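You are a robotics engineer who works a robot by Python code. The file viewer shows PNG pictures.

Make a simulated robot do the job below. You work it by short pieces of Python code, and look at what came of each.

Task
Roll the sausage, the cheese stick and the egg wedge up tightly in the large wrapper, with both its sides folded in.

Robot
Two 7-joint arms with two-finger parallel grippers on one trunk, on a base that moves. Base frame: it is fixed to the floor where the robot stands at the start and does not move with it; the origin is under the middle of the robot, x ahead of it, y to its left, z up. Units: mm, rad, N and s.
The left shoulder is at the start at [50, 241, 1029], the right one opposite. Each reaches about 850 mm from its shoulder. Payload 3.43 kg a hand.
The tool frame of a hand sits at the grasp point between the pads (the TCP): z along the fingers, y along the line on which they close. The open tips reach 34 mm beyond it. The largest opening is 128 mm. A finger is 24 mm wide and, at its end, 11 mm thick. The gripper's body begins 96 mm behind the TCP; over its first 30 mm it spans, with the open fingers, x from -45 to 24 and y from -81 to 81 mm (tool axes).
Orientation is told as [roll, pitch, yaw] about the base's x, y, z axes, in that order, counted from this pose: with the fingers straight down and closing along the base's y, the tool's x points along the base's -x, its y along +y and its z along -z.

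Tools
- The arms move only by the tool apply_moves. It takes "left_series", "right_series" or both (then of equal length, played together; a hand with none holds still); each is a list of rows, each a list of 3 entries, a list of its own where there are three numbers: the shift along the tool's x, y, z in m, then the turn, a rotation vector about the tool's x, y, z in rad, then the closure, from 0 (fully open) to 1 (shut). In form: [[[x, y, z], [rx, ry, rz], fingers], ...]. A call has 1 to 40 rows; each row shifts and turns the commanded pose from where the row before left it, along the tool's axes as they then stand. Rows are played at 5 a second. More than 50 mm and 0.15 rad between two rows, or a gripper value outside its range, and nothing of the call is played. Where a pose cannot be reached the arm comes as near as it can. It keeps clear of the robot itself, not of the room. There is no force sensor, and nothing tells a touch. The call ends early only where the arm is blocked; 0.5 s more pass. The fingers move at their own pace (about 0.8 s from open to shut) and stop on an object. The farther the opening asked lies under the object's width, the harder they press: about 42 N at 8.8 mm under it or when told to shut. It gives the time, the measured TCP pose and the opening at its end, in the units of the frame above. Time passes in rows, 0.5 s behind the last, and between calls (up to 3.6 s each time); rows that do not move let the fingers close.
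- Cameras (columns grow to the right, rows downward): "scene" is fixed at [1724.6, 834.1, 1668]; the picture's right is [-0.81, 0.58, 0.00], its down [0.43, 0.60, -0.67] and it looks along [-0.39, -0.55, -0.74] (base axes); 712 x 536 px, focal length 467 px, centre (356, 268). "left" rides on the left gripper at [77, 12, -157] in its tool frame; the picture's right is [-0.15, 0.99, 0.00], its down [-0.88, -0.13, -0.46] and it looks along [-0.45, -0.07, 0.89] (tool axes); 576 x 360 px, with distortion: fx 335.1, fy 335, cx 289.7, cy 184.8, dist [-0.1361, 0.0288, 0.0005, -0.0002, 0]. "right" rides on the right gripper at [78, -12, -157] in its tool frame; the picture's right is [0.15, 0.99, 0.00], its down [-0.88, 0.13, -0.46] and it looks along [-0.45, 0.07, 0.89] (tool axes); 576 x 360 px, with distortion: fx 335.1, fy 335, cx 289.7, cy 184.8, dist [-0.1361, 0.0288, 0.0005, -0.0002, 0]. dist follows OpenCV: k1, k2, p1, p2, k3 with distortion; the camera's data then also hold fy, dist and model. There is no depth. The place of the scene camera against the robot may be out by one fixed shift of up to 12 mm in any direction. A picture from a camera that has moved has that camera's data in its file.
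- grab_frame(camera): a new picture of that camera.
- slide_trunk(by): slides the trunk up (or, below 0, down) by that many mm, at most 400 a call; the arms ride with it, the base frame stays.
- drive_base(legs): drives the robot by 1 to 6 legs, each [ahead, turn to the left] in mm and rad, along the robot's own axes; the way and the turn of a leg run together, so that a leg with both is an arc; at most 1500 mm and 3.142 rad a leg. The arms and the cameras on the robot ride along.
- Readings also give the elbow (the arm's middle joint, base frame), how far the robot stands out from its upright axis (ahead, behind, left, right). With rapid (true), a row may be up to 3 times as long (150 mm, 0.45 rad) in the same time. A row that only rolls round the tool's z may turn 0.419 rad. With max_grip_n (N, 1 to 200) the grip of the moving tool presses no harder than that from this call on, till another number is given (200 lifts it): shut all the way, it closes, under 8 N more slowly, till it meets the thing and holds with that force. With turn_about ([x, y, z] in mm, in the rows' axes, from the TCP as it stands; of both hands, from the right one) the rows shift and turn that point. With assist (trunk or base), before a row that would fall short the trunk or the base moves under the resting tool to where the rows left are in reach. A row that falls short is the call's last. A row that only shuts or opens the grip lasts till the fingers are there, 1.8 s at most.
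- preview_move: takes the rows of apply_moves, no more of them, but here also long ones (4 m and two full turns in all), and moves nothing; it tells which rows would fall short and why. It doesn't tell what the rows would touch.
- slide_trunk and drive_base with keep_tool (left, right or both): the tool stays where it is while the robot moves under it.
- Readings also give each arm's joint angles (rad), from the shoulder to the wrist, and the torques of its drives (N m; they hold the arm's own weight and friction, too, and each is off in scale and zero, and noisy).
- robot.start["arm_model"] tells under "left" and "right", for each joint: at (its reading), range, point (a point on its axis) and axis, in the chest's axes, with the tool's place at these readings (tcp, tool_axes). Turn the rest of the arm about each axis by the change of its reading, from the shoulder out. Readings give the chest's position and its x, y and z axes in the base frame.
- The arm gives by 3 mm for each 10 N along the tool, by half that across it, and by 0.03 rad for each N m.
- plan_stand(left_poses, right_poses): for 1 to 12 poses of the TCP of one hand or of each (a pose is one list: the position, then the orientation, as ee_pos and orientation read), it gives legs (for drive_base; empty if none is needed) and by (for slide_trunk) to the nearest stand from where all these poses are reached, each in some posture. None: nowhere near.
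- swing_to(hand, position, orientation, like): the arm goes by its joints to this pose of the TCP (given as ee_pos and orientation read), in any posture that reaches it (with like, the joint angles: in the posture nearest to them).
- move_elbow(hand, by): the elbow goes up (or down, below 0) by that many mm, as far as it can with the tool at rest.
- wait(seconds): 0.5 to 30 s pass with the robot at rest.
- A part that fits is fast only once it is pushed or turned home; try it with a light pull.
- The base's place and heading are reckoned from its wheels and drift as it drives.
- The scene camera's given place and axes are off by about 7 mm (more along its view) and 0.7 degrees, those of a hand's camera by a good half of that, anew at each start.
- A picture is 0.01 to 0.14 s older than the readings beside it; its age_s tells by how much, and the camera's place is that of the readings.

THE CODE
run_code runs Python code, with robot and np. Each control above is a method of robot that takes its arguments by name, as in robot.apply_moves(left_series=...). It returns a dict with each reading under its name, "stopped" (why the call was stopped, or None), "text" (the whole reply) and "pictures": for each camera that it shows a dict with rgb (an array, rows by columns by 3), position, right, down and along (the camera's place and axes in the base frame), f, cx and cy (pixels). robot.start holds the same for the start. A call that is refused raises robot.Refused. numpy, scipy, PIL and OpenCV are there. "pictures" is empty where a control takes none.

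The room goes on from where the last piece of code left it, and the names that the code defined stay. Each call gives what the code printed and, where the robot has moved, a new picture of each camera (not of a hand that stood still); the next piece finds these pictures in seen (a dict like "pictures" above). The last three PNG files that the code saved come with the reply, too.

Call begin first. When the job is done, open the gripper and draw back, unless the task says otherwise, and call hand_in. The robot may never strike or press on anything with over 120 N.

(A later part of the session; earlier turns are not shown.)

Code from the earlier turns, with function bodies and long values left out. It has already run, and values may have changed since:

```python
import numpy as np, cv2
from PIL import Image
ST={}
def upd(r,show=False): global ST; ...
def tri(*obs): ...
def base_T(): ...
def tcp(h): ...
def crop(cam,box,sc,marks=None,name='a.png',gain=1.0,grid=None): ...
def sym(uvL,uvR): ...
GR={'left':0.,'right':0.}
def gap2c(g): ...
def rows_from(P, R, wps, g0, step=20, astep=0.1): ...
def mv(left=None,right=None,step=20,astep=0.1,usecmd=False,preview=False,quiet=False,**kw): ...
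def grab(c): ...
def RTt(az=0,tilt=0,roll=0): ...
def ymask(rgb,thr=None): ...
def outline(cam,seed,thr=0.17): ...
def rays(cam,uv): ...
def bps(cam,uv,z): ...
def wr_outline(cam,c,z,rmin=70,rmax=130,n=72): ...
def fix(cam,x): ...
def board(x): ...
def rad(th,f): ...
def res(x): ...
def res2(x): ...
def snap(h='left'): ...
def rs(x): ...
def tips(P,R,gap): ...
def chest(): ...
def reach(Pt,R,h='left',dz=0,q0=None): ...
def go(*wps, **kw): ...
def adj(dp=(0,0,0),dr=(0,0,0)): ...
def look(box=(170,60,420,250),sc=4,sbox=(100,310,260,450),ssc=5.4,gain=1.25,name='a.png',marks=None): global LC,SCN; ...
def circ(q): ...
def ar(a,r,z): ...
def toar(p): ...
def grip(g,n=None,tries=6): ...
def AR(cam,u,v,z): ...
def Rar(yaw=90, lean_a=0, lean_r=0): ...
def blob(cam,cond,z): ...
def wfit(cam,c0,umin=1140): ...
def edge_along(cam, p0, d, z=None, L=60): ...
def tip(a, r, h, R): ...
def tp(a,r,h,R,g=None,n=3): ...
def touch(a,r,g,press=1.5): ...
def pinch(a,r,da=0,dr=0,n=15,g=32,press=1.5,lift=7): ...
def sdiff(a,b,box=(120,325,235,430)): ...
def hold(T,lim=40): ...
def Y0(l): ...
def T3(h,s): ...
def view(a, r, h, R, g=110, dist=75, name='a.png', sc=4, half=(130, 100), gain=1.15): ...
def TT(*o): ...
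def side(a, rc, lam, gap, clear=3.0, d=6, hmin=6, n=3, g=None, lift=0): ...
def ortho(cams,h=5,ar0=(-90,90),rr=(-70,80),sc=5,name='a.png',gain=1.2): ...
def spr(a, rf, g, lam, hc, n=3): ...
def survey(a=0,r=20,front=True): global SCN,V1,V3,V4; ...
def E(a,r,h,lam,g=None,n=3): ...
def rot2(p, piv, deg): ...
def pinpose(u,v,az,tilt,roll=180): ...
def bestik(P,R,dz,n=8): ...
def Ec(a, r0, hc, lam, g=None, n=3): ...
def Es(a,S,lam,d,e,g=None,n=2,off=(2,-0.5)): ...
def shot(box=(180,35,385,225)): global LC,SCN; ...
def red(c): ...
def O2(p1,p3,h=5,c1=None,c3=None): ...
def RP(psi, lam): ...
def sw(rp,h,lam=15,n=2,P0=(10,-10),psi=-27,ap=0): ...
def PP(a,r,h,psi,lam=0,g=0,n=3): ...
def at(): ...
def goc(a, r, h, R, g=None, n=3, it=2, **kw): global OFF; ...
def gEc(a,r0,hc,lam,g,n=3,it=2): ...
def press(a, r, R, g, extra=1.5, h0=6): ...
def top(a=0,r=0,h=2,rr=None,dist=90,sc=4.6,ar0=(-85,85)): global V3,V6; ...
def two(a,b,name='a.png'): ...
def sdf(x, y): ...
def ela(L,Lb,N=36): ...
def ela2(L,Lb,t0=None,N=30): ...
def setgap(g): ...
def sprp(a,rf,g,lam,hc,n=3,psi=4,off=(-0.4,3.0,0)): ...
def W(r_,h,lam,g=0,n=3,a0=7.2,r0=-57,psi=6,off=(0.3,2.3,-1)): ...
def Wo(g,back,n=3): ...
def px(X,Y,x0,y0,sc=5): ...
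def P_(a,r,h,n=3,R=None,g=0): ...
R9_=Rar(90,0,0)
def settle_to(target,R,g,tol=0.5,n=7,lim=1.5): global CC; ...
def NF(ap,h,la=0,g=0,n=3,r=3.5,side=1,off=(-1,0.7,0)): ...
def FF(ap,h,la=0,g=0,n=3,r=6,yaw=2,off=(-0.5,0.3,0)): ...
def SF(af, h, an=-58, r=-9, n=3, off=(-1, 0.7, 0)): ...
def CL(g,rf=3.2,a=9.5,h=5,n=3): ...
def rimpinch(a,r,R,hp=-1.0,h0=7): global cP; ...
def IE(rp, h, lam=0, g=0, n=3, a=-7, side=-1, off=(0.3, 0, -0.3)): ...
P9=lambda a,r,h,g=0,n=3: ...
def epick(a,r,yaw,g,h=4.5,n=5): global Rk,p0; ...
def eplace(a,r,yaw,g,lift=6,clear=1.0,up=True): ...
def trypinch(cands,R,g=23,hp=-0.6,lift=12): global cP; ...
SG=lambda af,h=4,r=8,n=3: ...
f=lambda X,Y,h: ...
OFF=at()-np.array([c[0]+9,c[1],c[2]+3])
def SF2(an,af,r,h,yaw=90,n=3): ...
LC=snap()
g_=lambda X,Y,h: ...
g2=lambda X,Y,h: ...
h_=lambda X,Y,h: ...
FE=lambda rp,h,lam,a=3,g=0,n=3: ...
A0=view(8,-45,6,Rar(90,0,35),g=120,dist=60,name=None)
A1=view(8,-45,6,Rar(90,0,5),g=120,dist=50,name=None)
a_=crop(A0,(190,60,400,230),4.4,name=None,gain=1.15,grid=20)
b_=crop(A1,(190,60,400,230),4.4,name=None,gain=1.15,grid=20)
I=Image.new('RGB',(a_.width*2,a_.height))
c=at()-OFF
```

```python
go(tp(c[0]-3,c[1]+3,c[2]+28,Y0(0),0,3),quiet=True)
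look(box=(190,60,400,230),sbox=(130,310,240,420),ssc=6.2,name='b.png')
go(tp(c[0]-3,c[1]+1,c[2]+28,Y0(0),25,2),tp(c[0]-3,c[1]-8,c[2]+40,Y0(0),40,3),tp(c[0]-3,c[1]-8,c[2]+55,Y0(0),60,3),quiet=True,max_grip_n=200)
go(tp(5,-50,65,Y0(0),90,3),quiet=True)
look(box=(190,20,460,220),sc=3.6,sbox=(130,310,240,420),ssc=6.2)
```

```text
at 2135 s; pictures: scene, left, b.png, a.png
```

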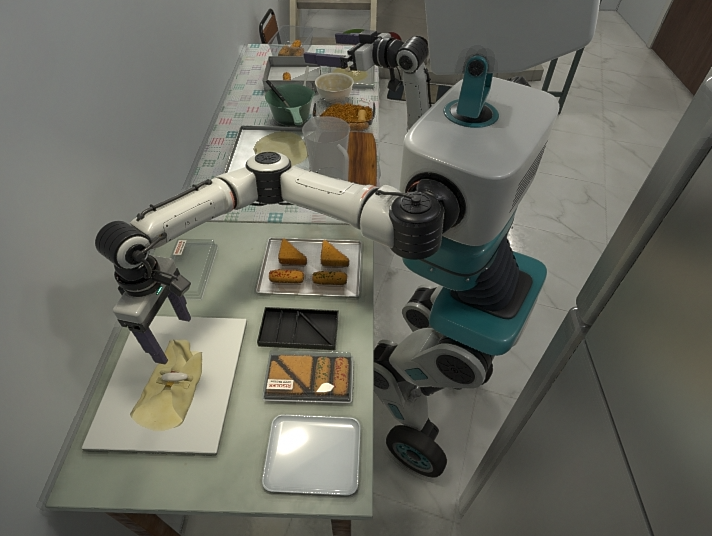

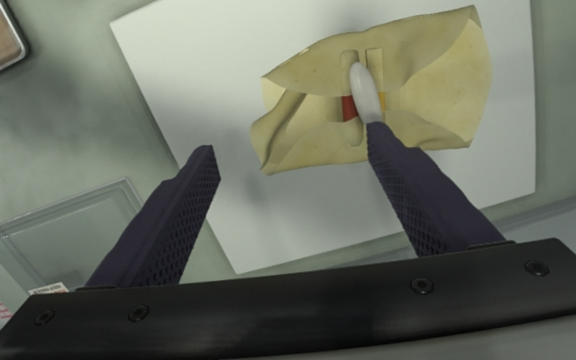

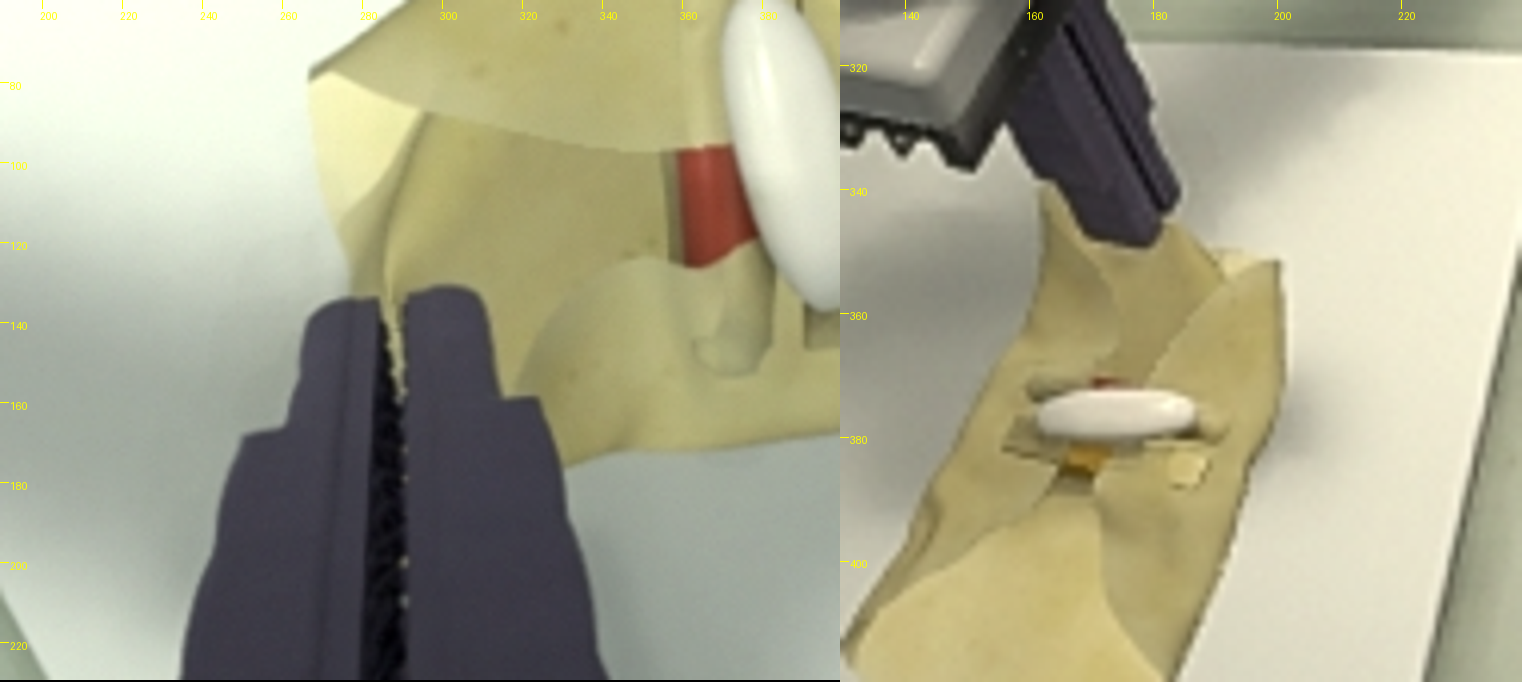

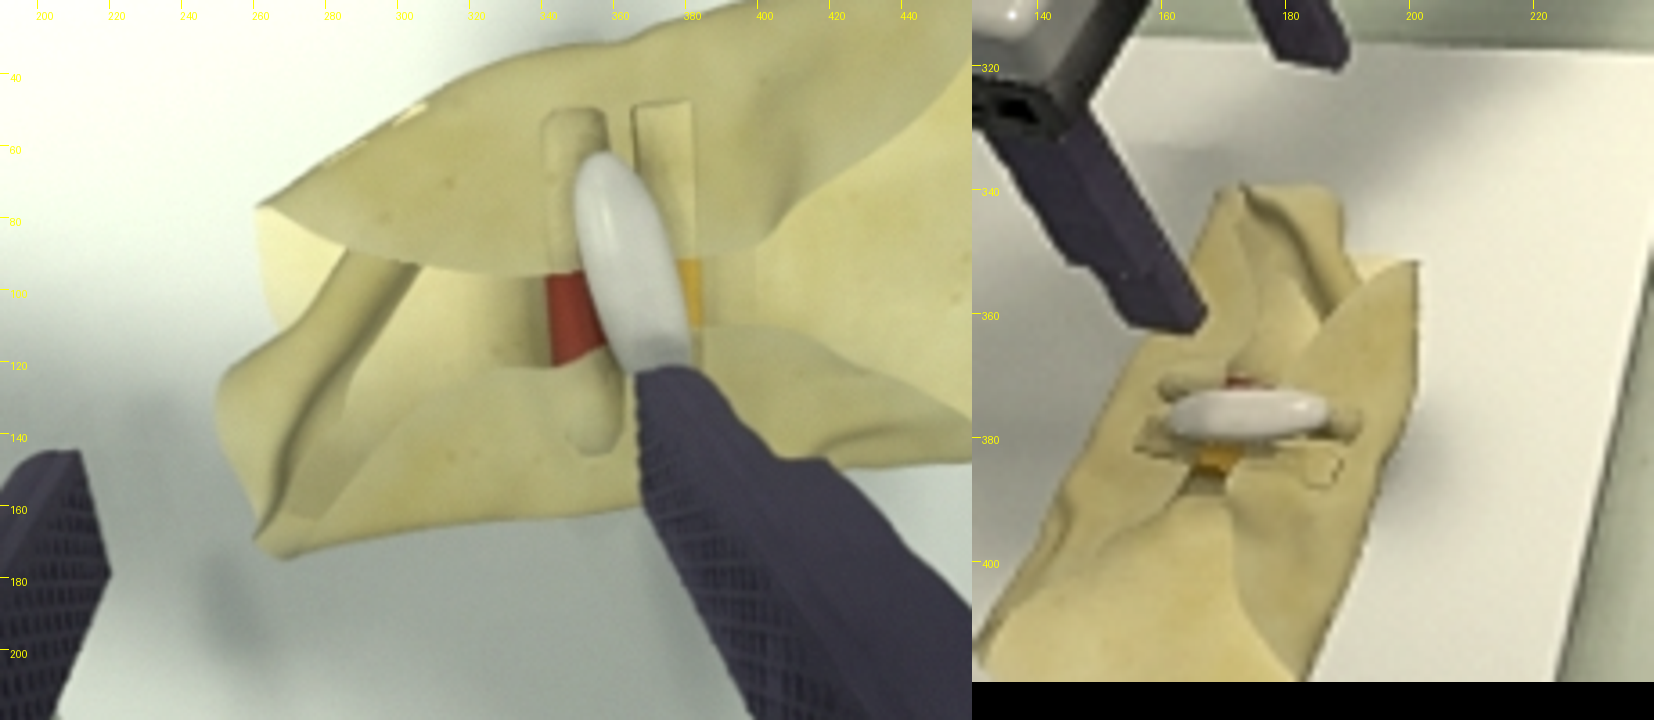

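```python
ortho([LC],h=2,rr=(-100,10),ar0=(-65,60),sc=6,name='b.png')
go(tp(-12,-66,40,Y0(0),26,4),quiet=True);setgap(24)
goc(-13,-66,22,Y0(0),24,n=3,it=1)
look(box=(190,60,400,230),sbox=(130,310,240,420),ssc=6.2)
```

```text
gap set 24.0
at [-14.3 -64.9  23.8] off [-0.3 -1.9  3.4] gap 24.0
at 2139 s; pictures: scene, left, b.png, a.png
```

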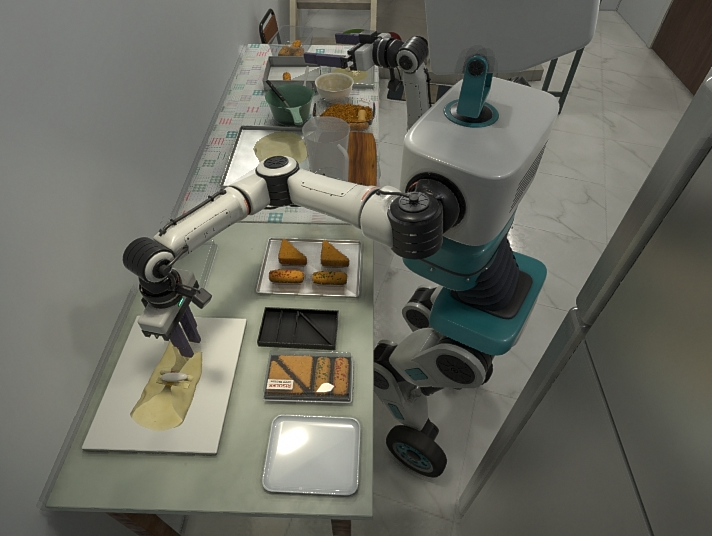

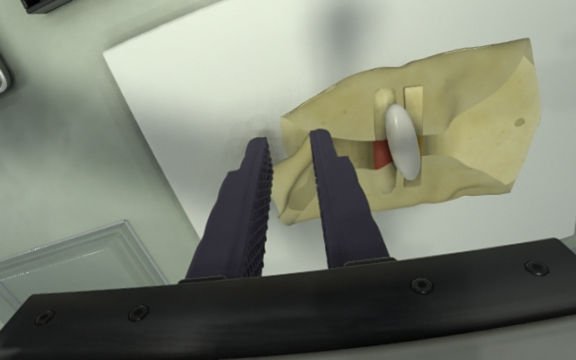

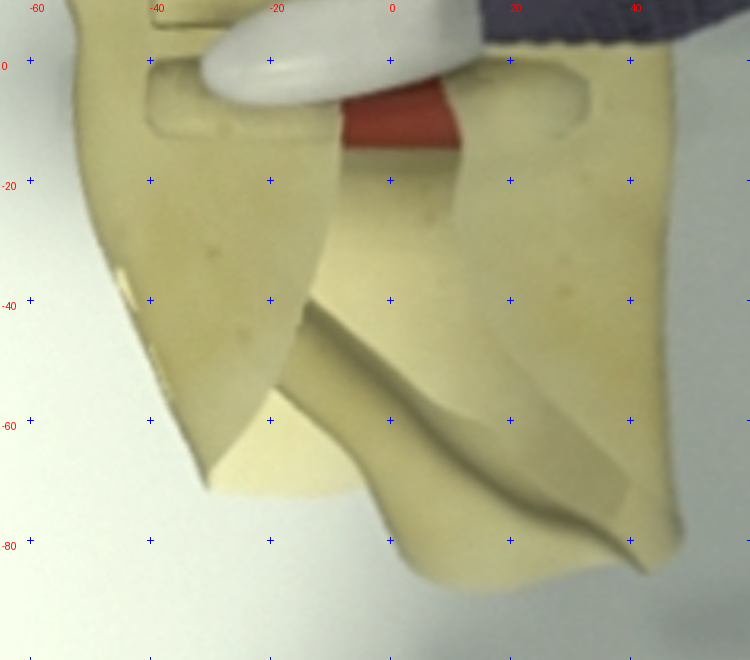

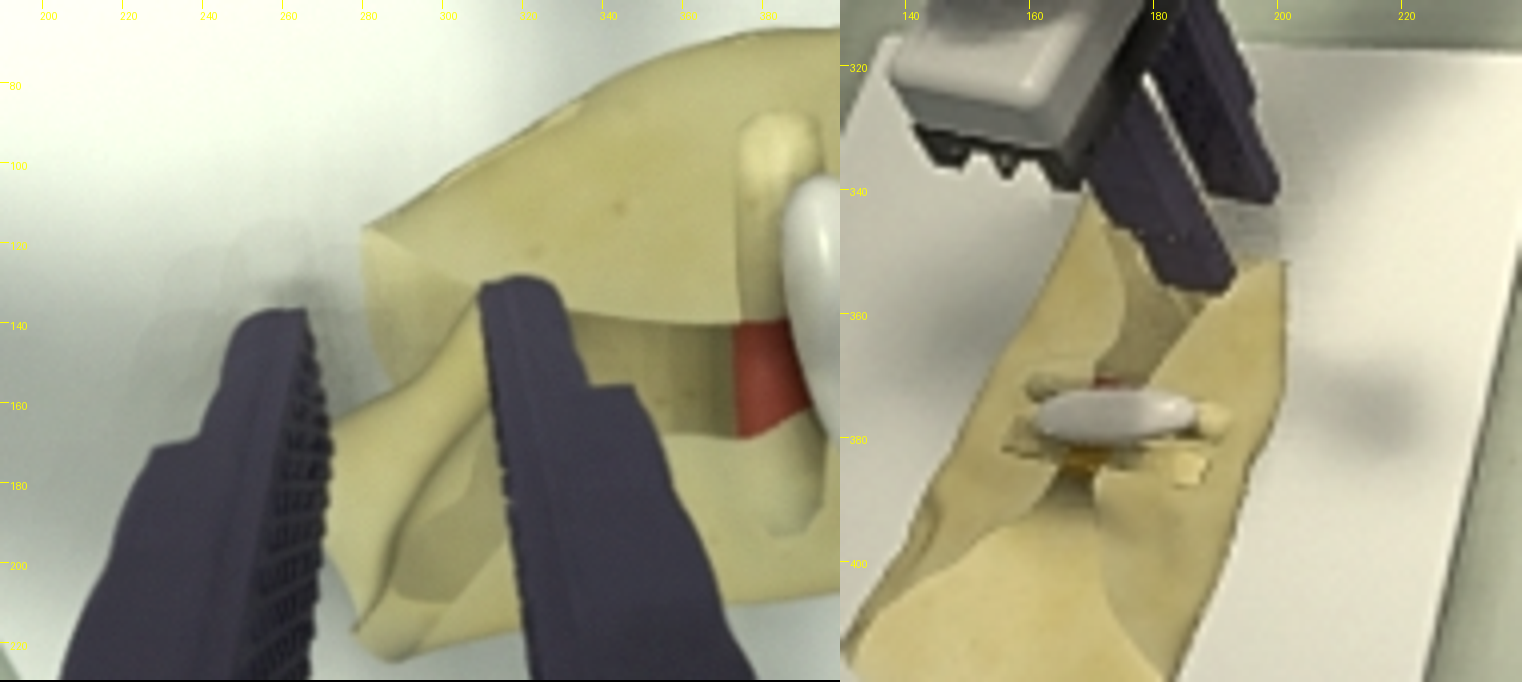

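```python
setgap(18)
goc(-19,-77,6,Y0(0),18,n=4,it=2)
c=np.array([-19,-77,6])-OFF;oz=OFF[2]
for hh in (2.5,-0.3): go(tp(c[0],c[1],hh-oz,Y0(0),18,2),quiet=True)
print(at());z=-0.3-oz
go(tp(c[0],c[1]-3,z,Y0(0),9,3),tp(c[0]-1,c[1]-5,z,Y0(0),0,3),tp(c[0]-1,c[1]-5,z,Y0(0),0,3),quiet=True,max_grip_n=15);print(at(),ST['left_finger_gap'])
go(tp(c[0]-5,c[1]-13,z+7,Y0(0),0,4),quiet=True);print(at(),ST['left_finger_gap'])
look(box=(190,60,460,230),sc=3.6,sbox=(130,310,240,420),ssc=6.2)
```

```text
gap set 17.9
at [-18.4 -78.7   6. ] off [ 0.4 -3.7  2.1] gap 18.1
[-18.6 -76.7   2.2]
[-20.5 -80.6   1.6] 0.6
[-23.  -89.6   6.7] 0.6
at 2146 s; pictures: scene, left, a.png
```

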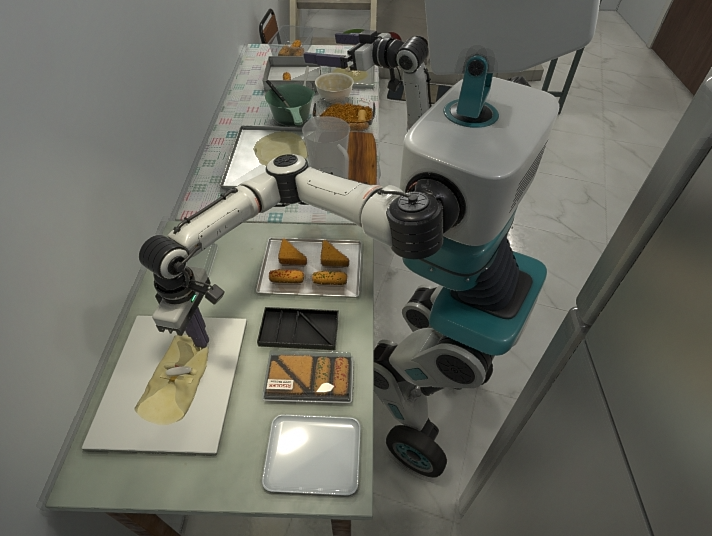

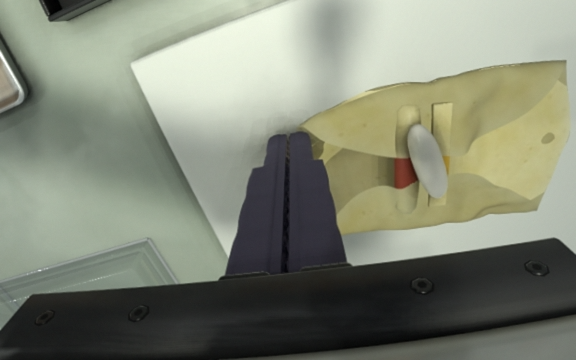

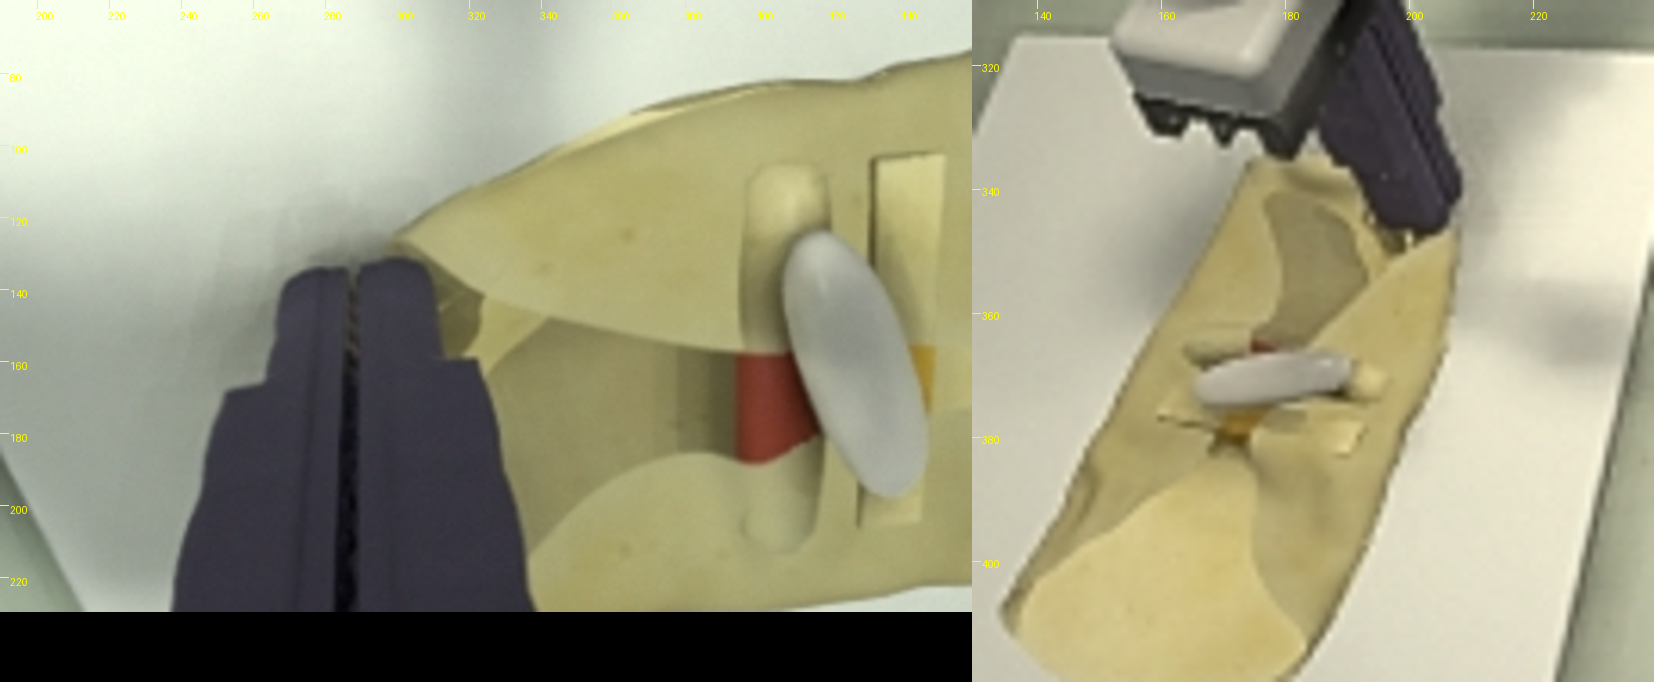

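```python
go(tp(c[0]-5,c[1]-13,z+7,Y0(0),14,2),tp(c[0]-5,c[1]-16,30,Y0(0),20,3),tp(0,-80,70,Y0(0),100,4),quiet=True,max_grip_n=200)
A0=view(5,-75,5,Y0(0),g=110,dist=30,name=None)
A1=view(5,-75,5,Y0(28),g=110,dist=40,name=None)
a_=crop(A0,(200,70,400,230),4.6,name=None,gain=1.15,grid=20);b_=crop(A1,(200,70,400,230),4.6,name=None,gain=1.15,grid=20)
I=Image.new('RGB',(a_.width*2,a_.height));I.paste(a_,(0,0));I.paste(b_,(a_.width,0));I.save('a.png')
ortho([A0],h=2,rr=(-115,20),ar0=(-70,60),sc=6,name='b.png')
```

```text
at 2153 s; pictures: scene, left, a.png, b.png
```

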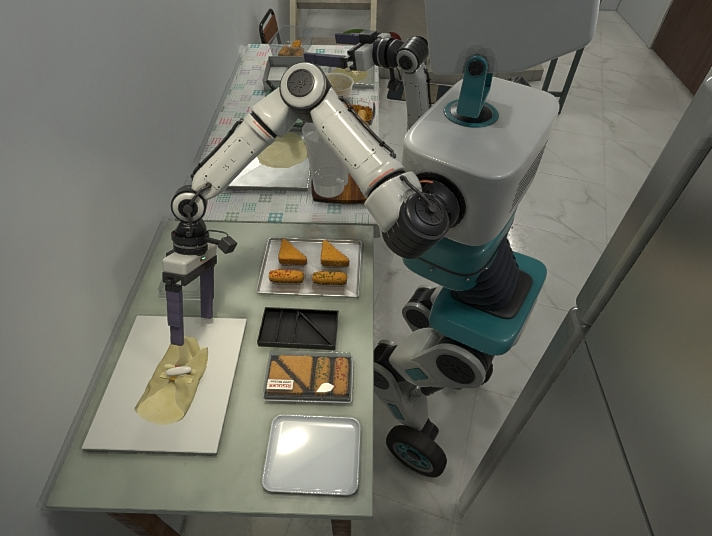

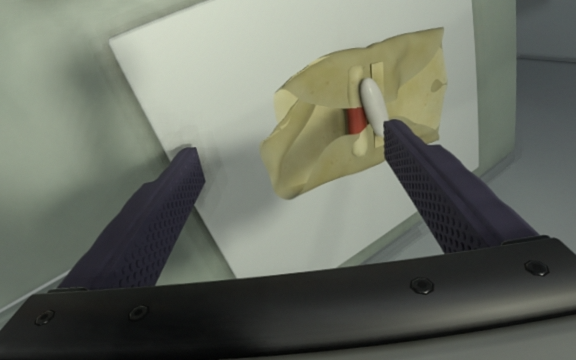

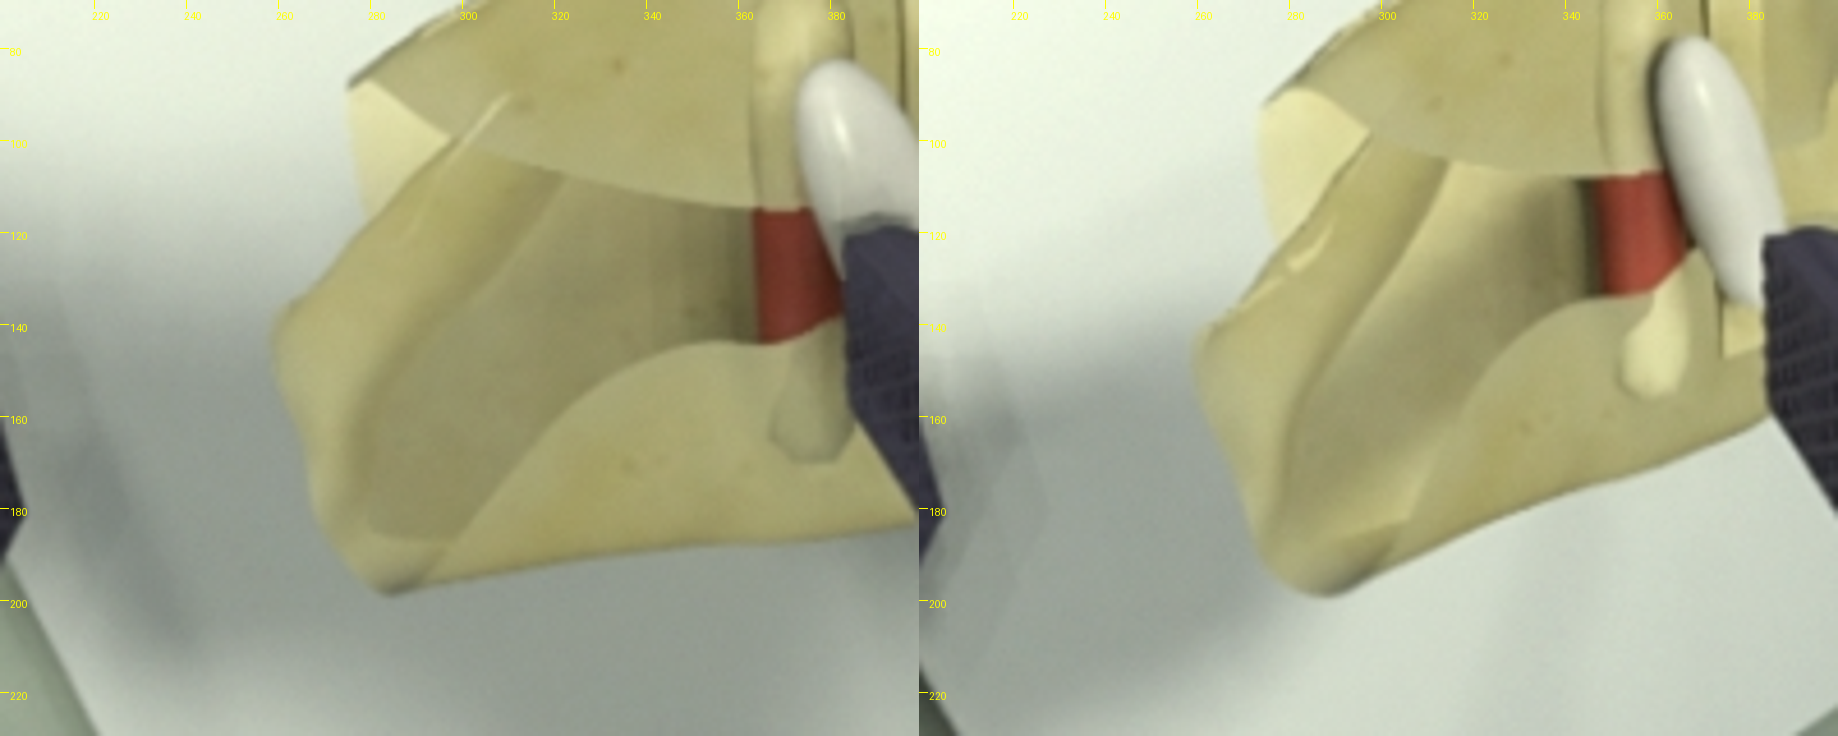

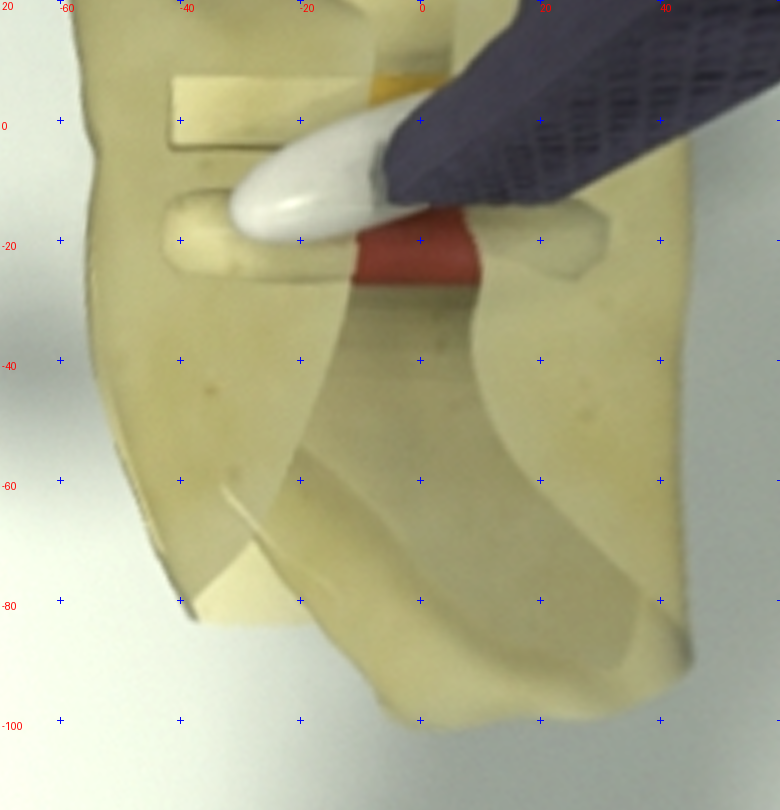

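```python
go(tp(-5,-9,60,Y0(0),54,4),quiet=True);setgap(50)
goc(-5,-9.5,32,Y0(0),50,n=3)
look(box=(170,40,420,240),sc=3.6,name='b.png')
goc(-5,-9.5,6,Y0(0),50,n=5,it=2);oC=OFF.copy()
CR=lambda g,rr,a=-5,h=6,n=3: tp(a-oC[0],rr-g/2-oC[1],h-oC[2],Y0(0),g,n)
go(CR(42,11),CR(37,9),CR(33,8),CR(30,7.5),quiet=True,max_grip_n=3);print(at(),ST['left_finger_gap'])
look(box=(170,40,420,240),sc=3.6)
```

```text
gap set 49.9
at [ -5.1 -11.1  33.4] off [-0.3 -3.9  1.7] gap 49.9
at [ -4.5 -10.5   6.1] off [ 0.5 -3.   1.3] gap 49.9
[-5.1 -5.8  6.5] 32.7
at 2169 s; pictures: scene, left, b.png, a.png
```

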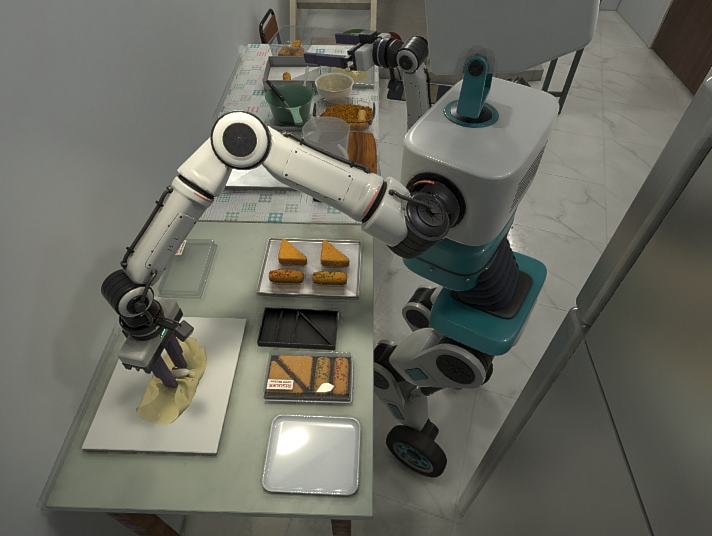

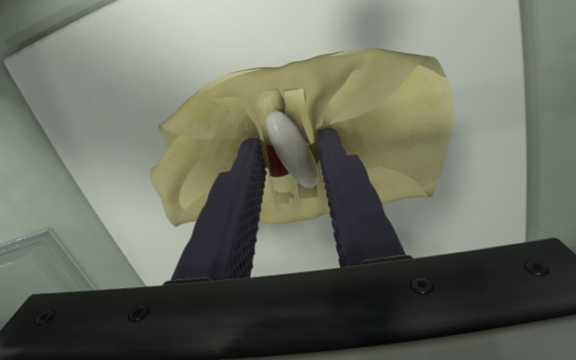

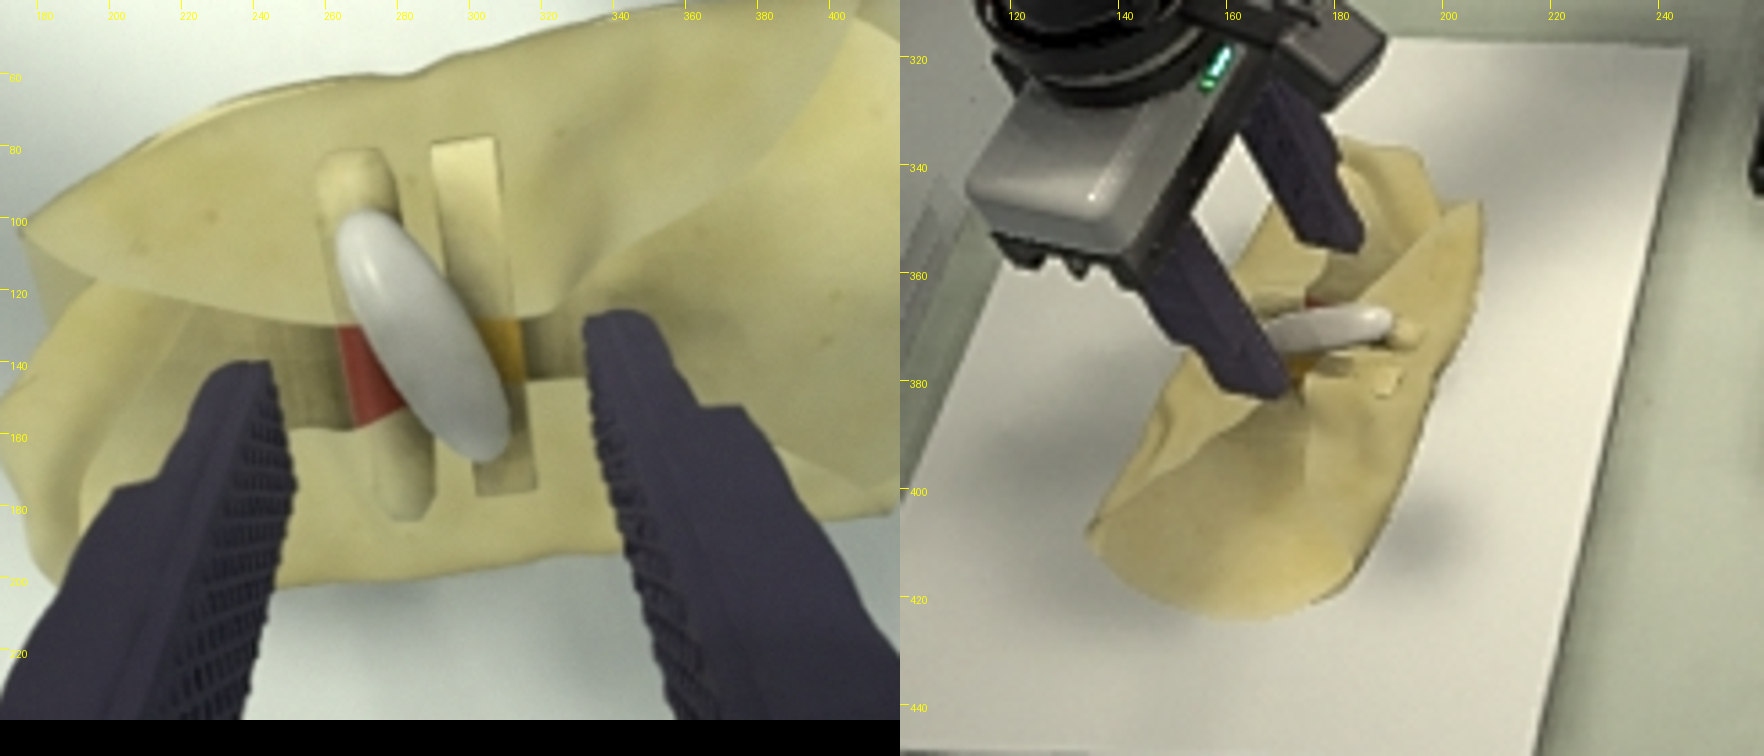

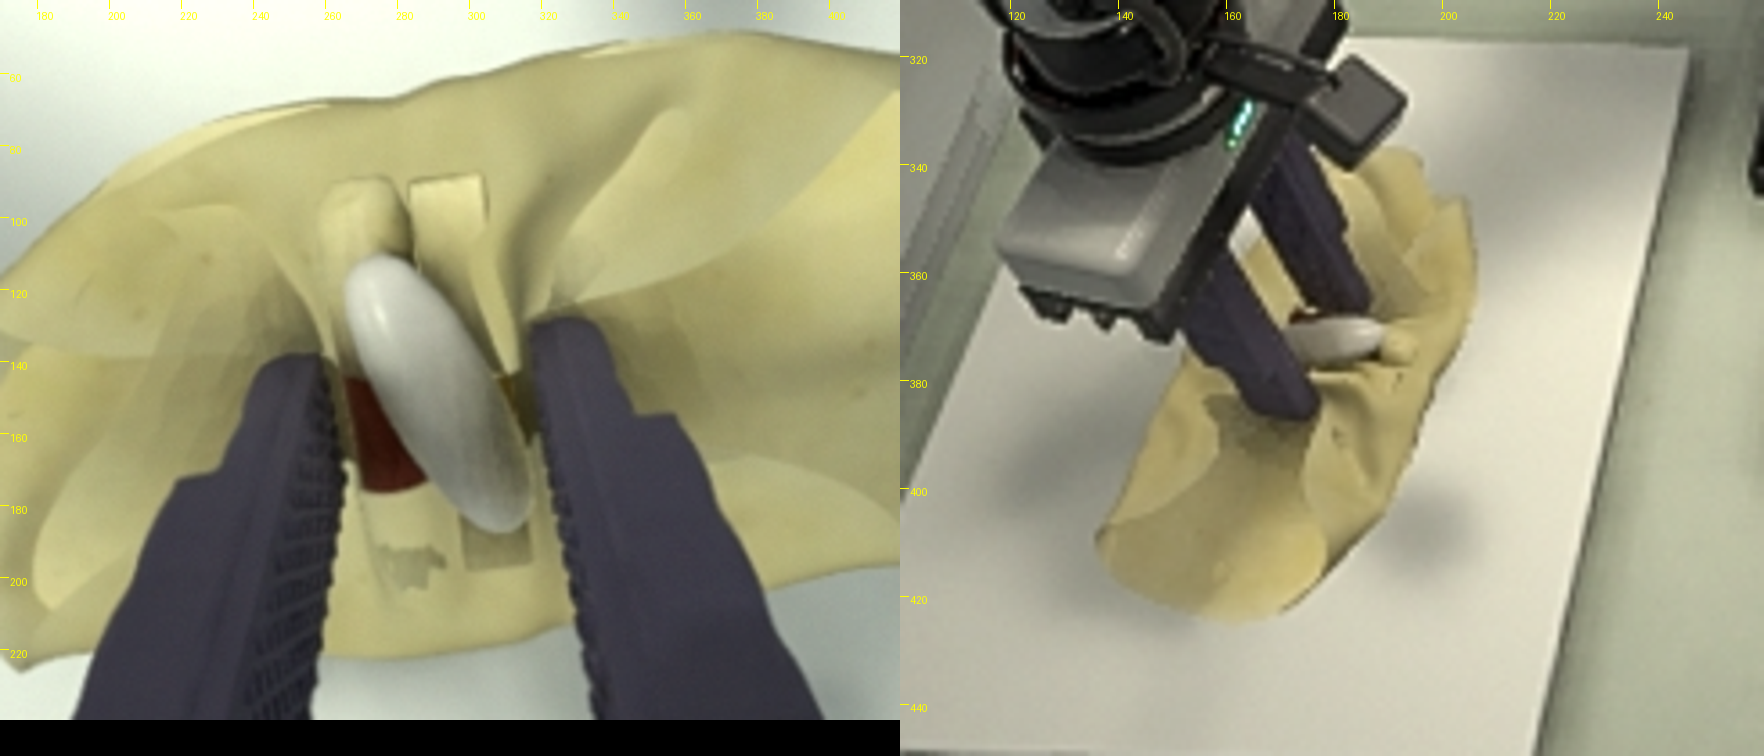

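```python
grip(20,2.5,tries=3);print(at())
c=at()-OFF
g0=ST['left_finger_gap']
upd(robot.apply_moves(left_series=[[[0,0,0],[0,0,0],gap2c(g)] for g in (34,36,38,38,38)],max_grip_n=10));GR['left']=gap2c(38);print(ST['left_finger_gap'])
go(tp(c[0],c[1],16,Y0(0),38,3),tp(c[0],c[1],50,Y0(0),38,4),quiet=True)
go(tp(5,-5,60,Y0(0),80,3),quiet=True,max_grip_n=200)
upd(robot.wait(seconds=1))
look(box=(170,20,420,200))
ortho([LC],h=20,rr=(-45,35),ar0=(-60,50),sc=7,name='b.png')
```

```text
gap 27.2
[-5.1 -6.   6.7]
38.2
at 2176 s; pictures: scene, left, a.png, b.png
```

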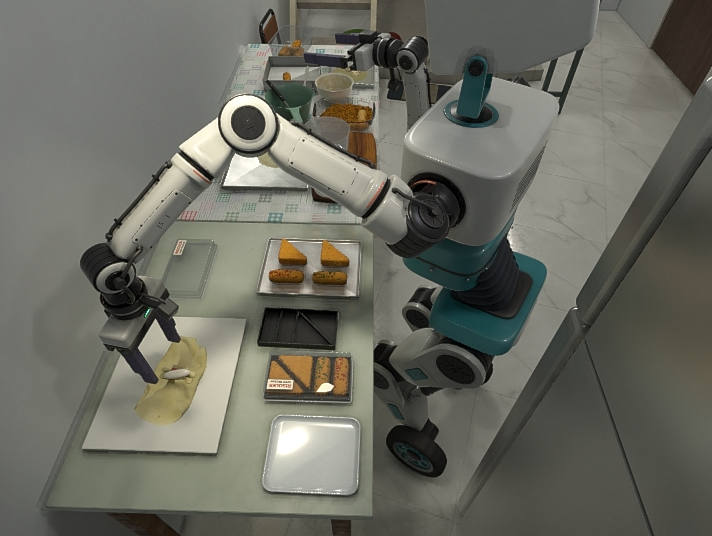

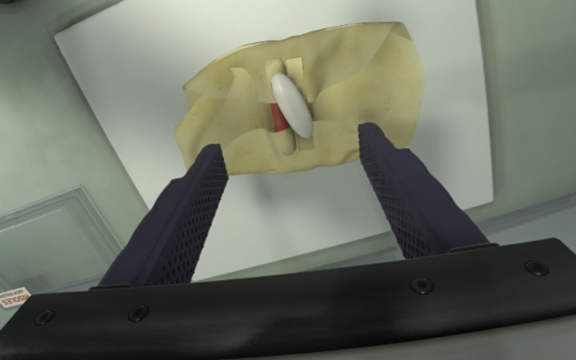

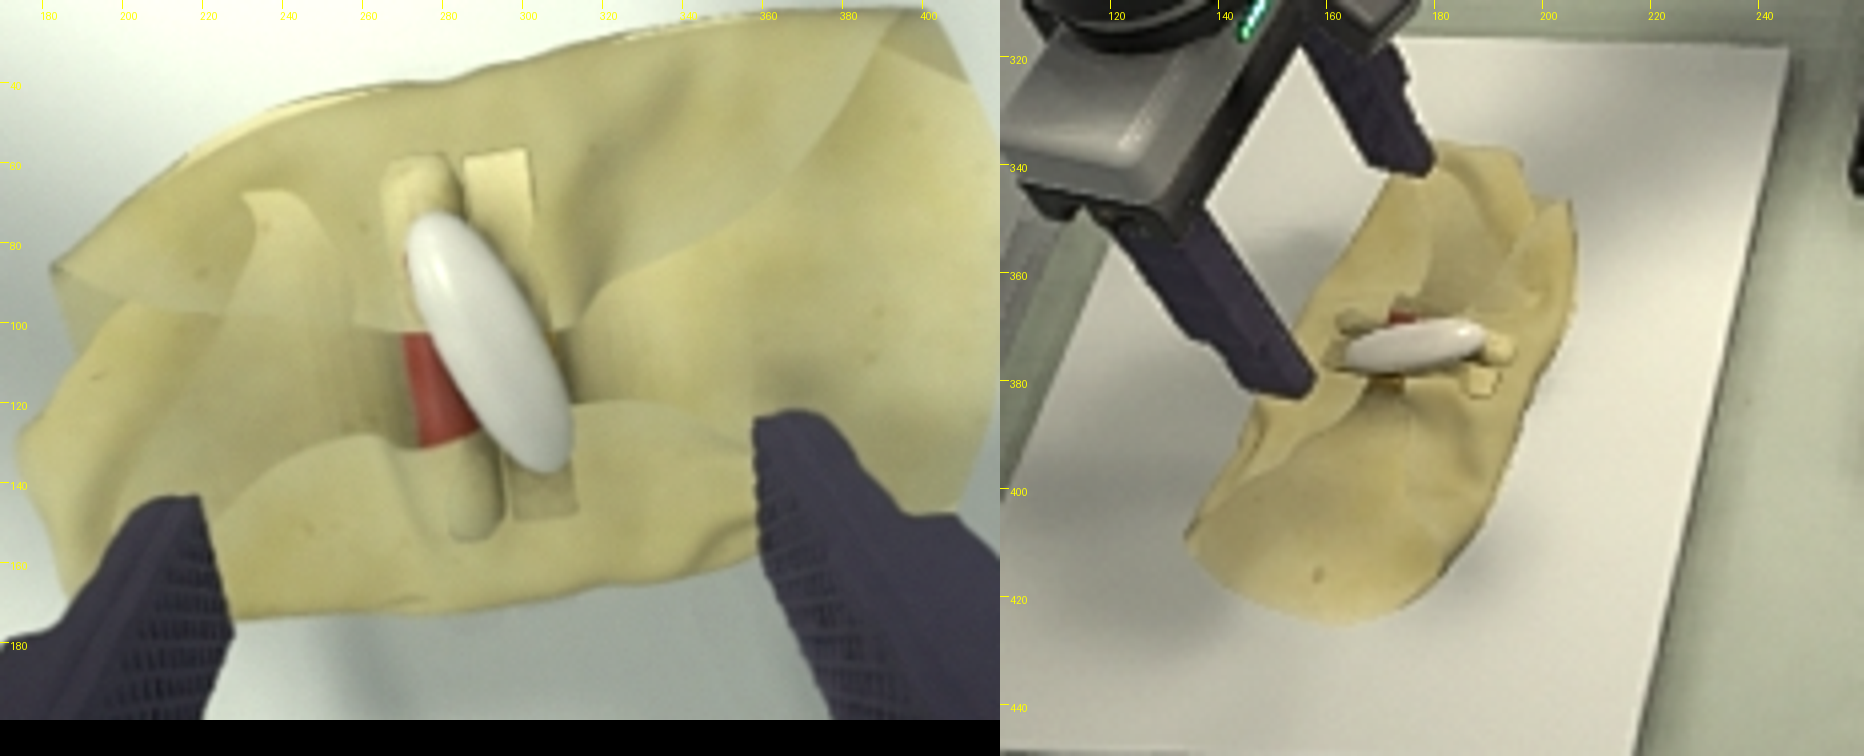

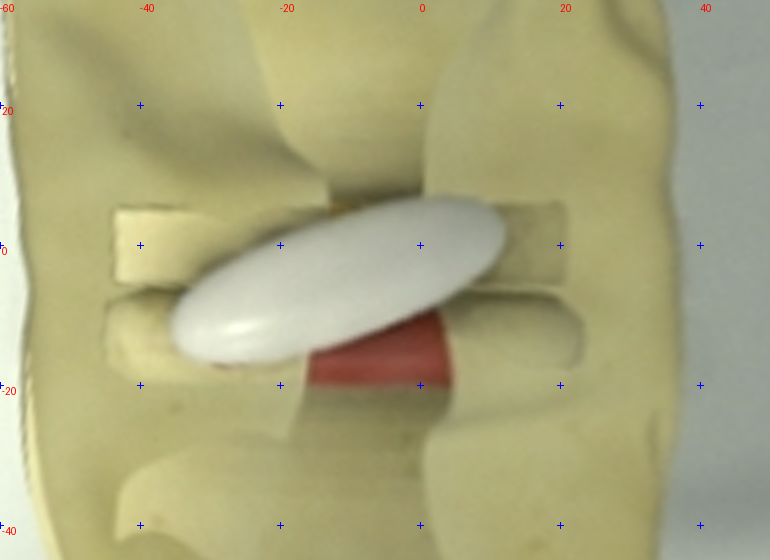

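```python
Re=RP(20,0)
go(tp(-10.5,-5,45,Re,30,4),quiet=True);setgap(29)
goc(-10.5,-5,28,Re,29,n=3)
goc(-10.5,-5,22,Re,29,n=3,it=1)
settle_to([-10.5,-5,18.3],Re,29,lim=1.0)
go(tp(*CC,Re,21,3),quiet=True)
grip(0,3.5,tries=10);pe=at();print(pe)
look(box=(190,60,400,230),name='b.png')
c=pe-OFF
go(tp(c[0],c[1],c[2]+7,Re,0,3),quiet=True)
goc(-6,-3,pe[2]+6,Y0(0),0,n=5)
look(box=(190,60,400,230))
```

```text
gap set 29.8
at [-9.9 -5.4 28.8] off [ 0.  -3.3  1.5] gap 29.8
at [-9.4 -5.5 22.8] off [ 1.1 -3.8  2.3] gap 29.8
settled [-8.  -5.1 18.7]
gap 15.1
[-8.  -5.3 19.1]
at [-6.  -2.8 24.4] off [ 1.1 -2.8  0.9] gap 15.2
at 2187 s; pictures: scene, left, b.png, a.png
```

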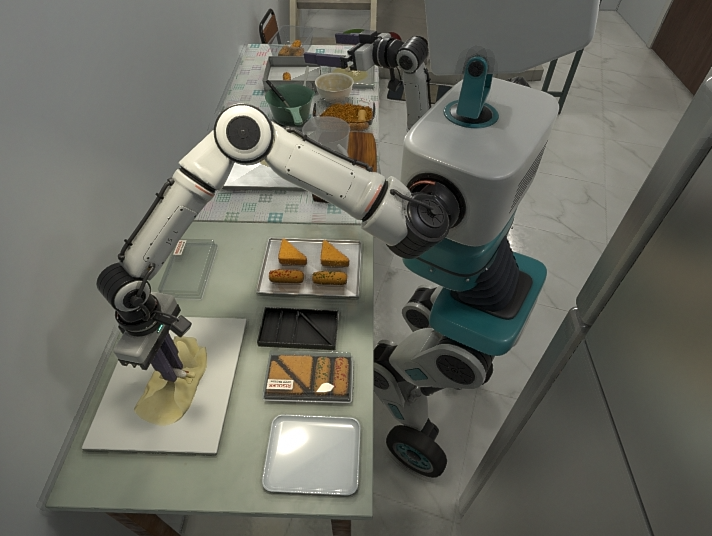

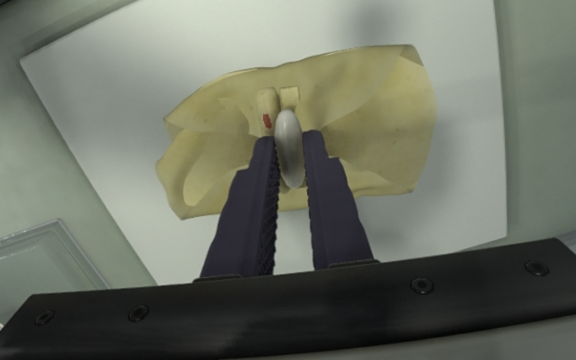

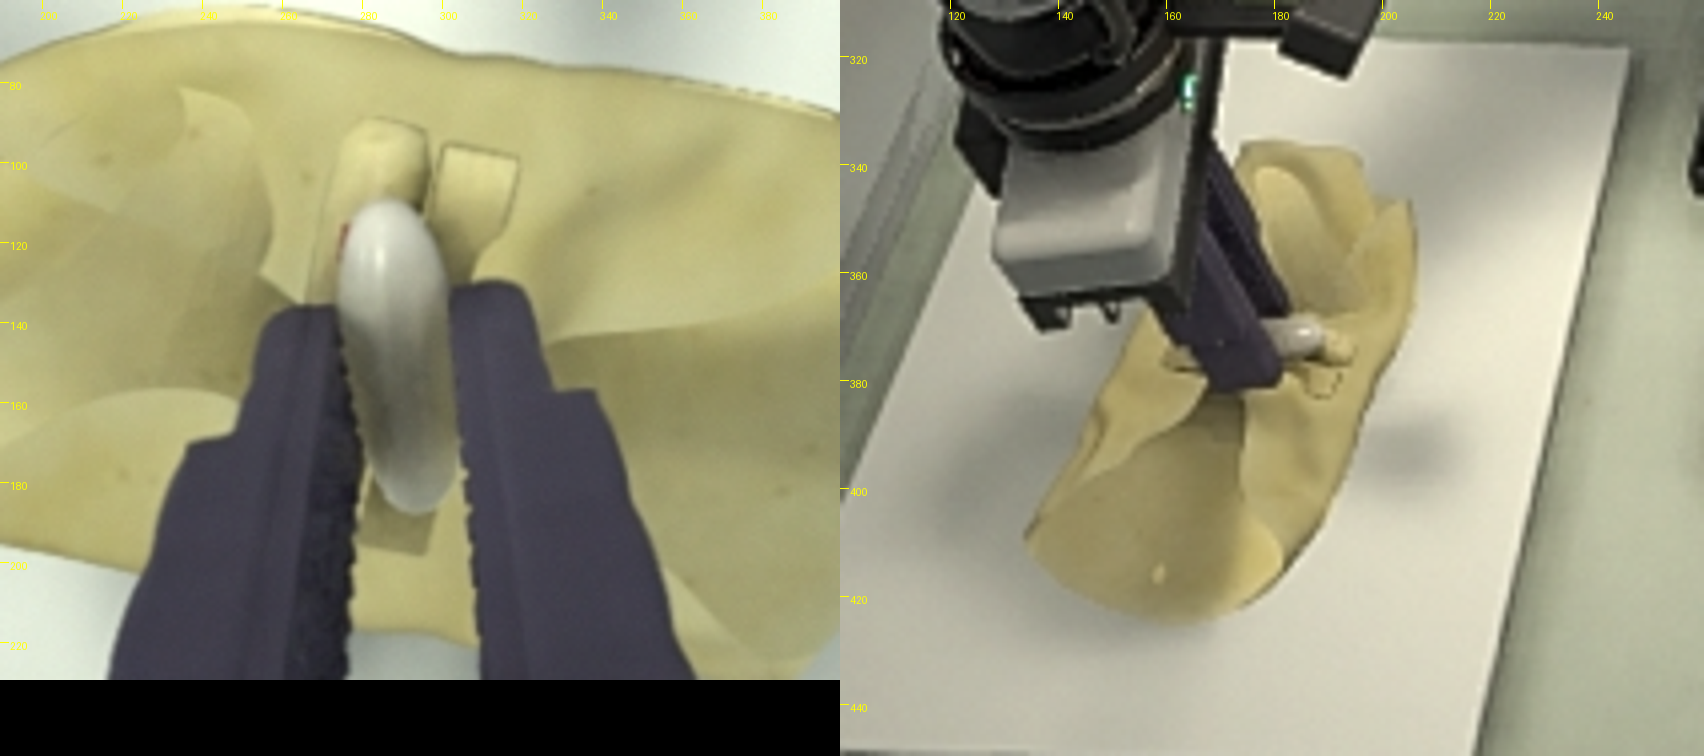

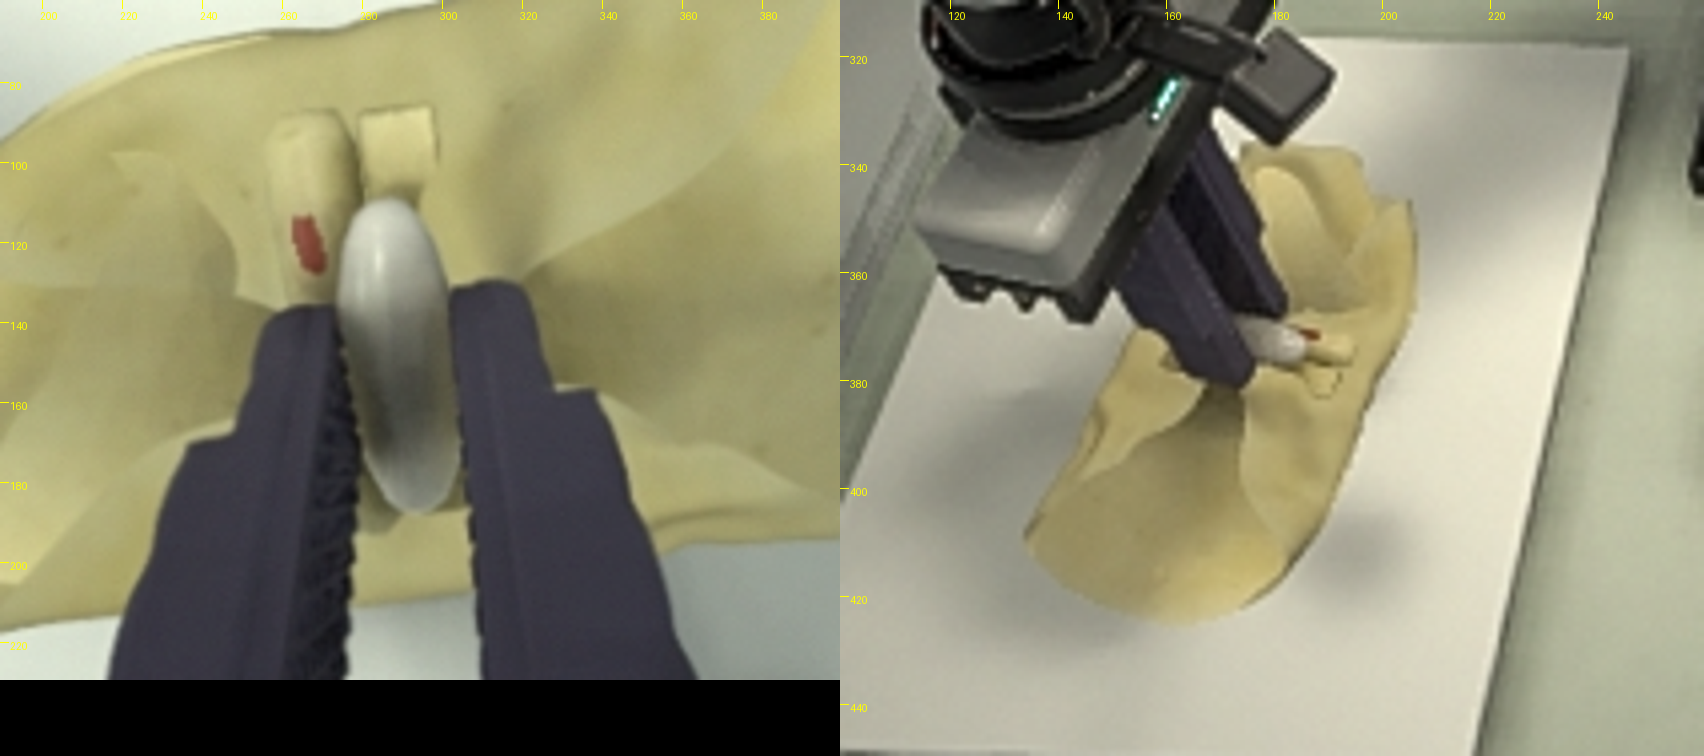

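```python
settle_to([-5.5,-3.7,18.0],Y0(0),0,lim=1.1,n=10)
grip(21,5,tries=4)
upd(robot.wait(seconds=1))
setgap(27)
go(tp(CC[0],CC[1],50,Y0(0),27,4),quiet=True)
go(tp(8,-50,60,Y0(0),110,4),quiet=True)
look(box=(170,0,470,220),sc=3.3)
ortho([LC],h=2,rr=(-120,20),ar0=(-70,60),sc=6,name='b.png')
```

```text
settled [-5.3 -3.5 18.3]
gap 21.2
gap set 27.3
at 2196 s; pictures: scene, left, a.png, b.png
```

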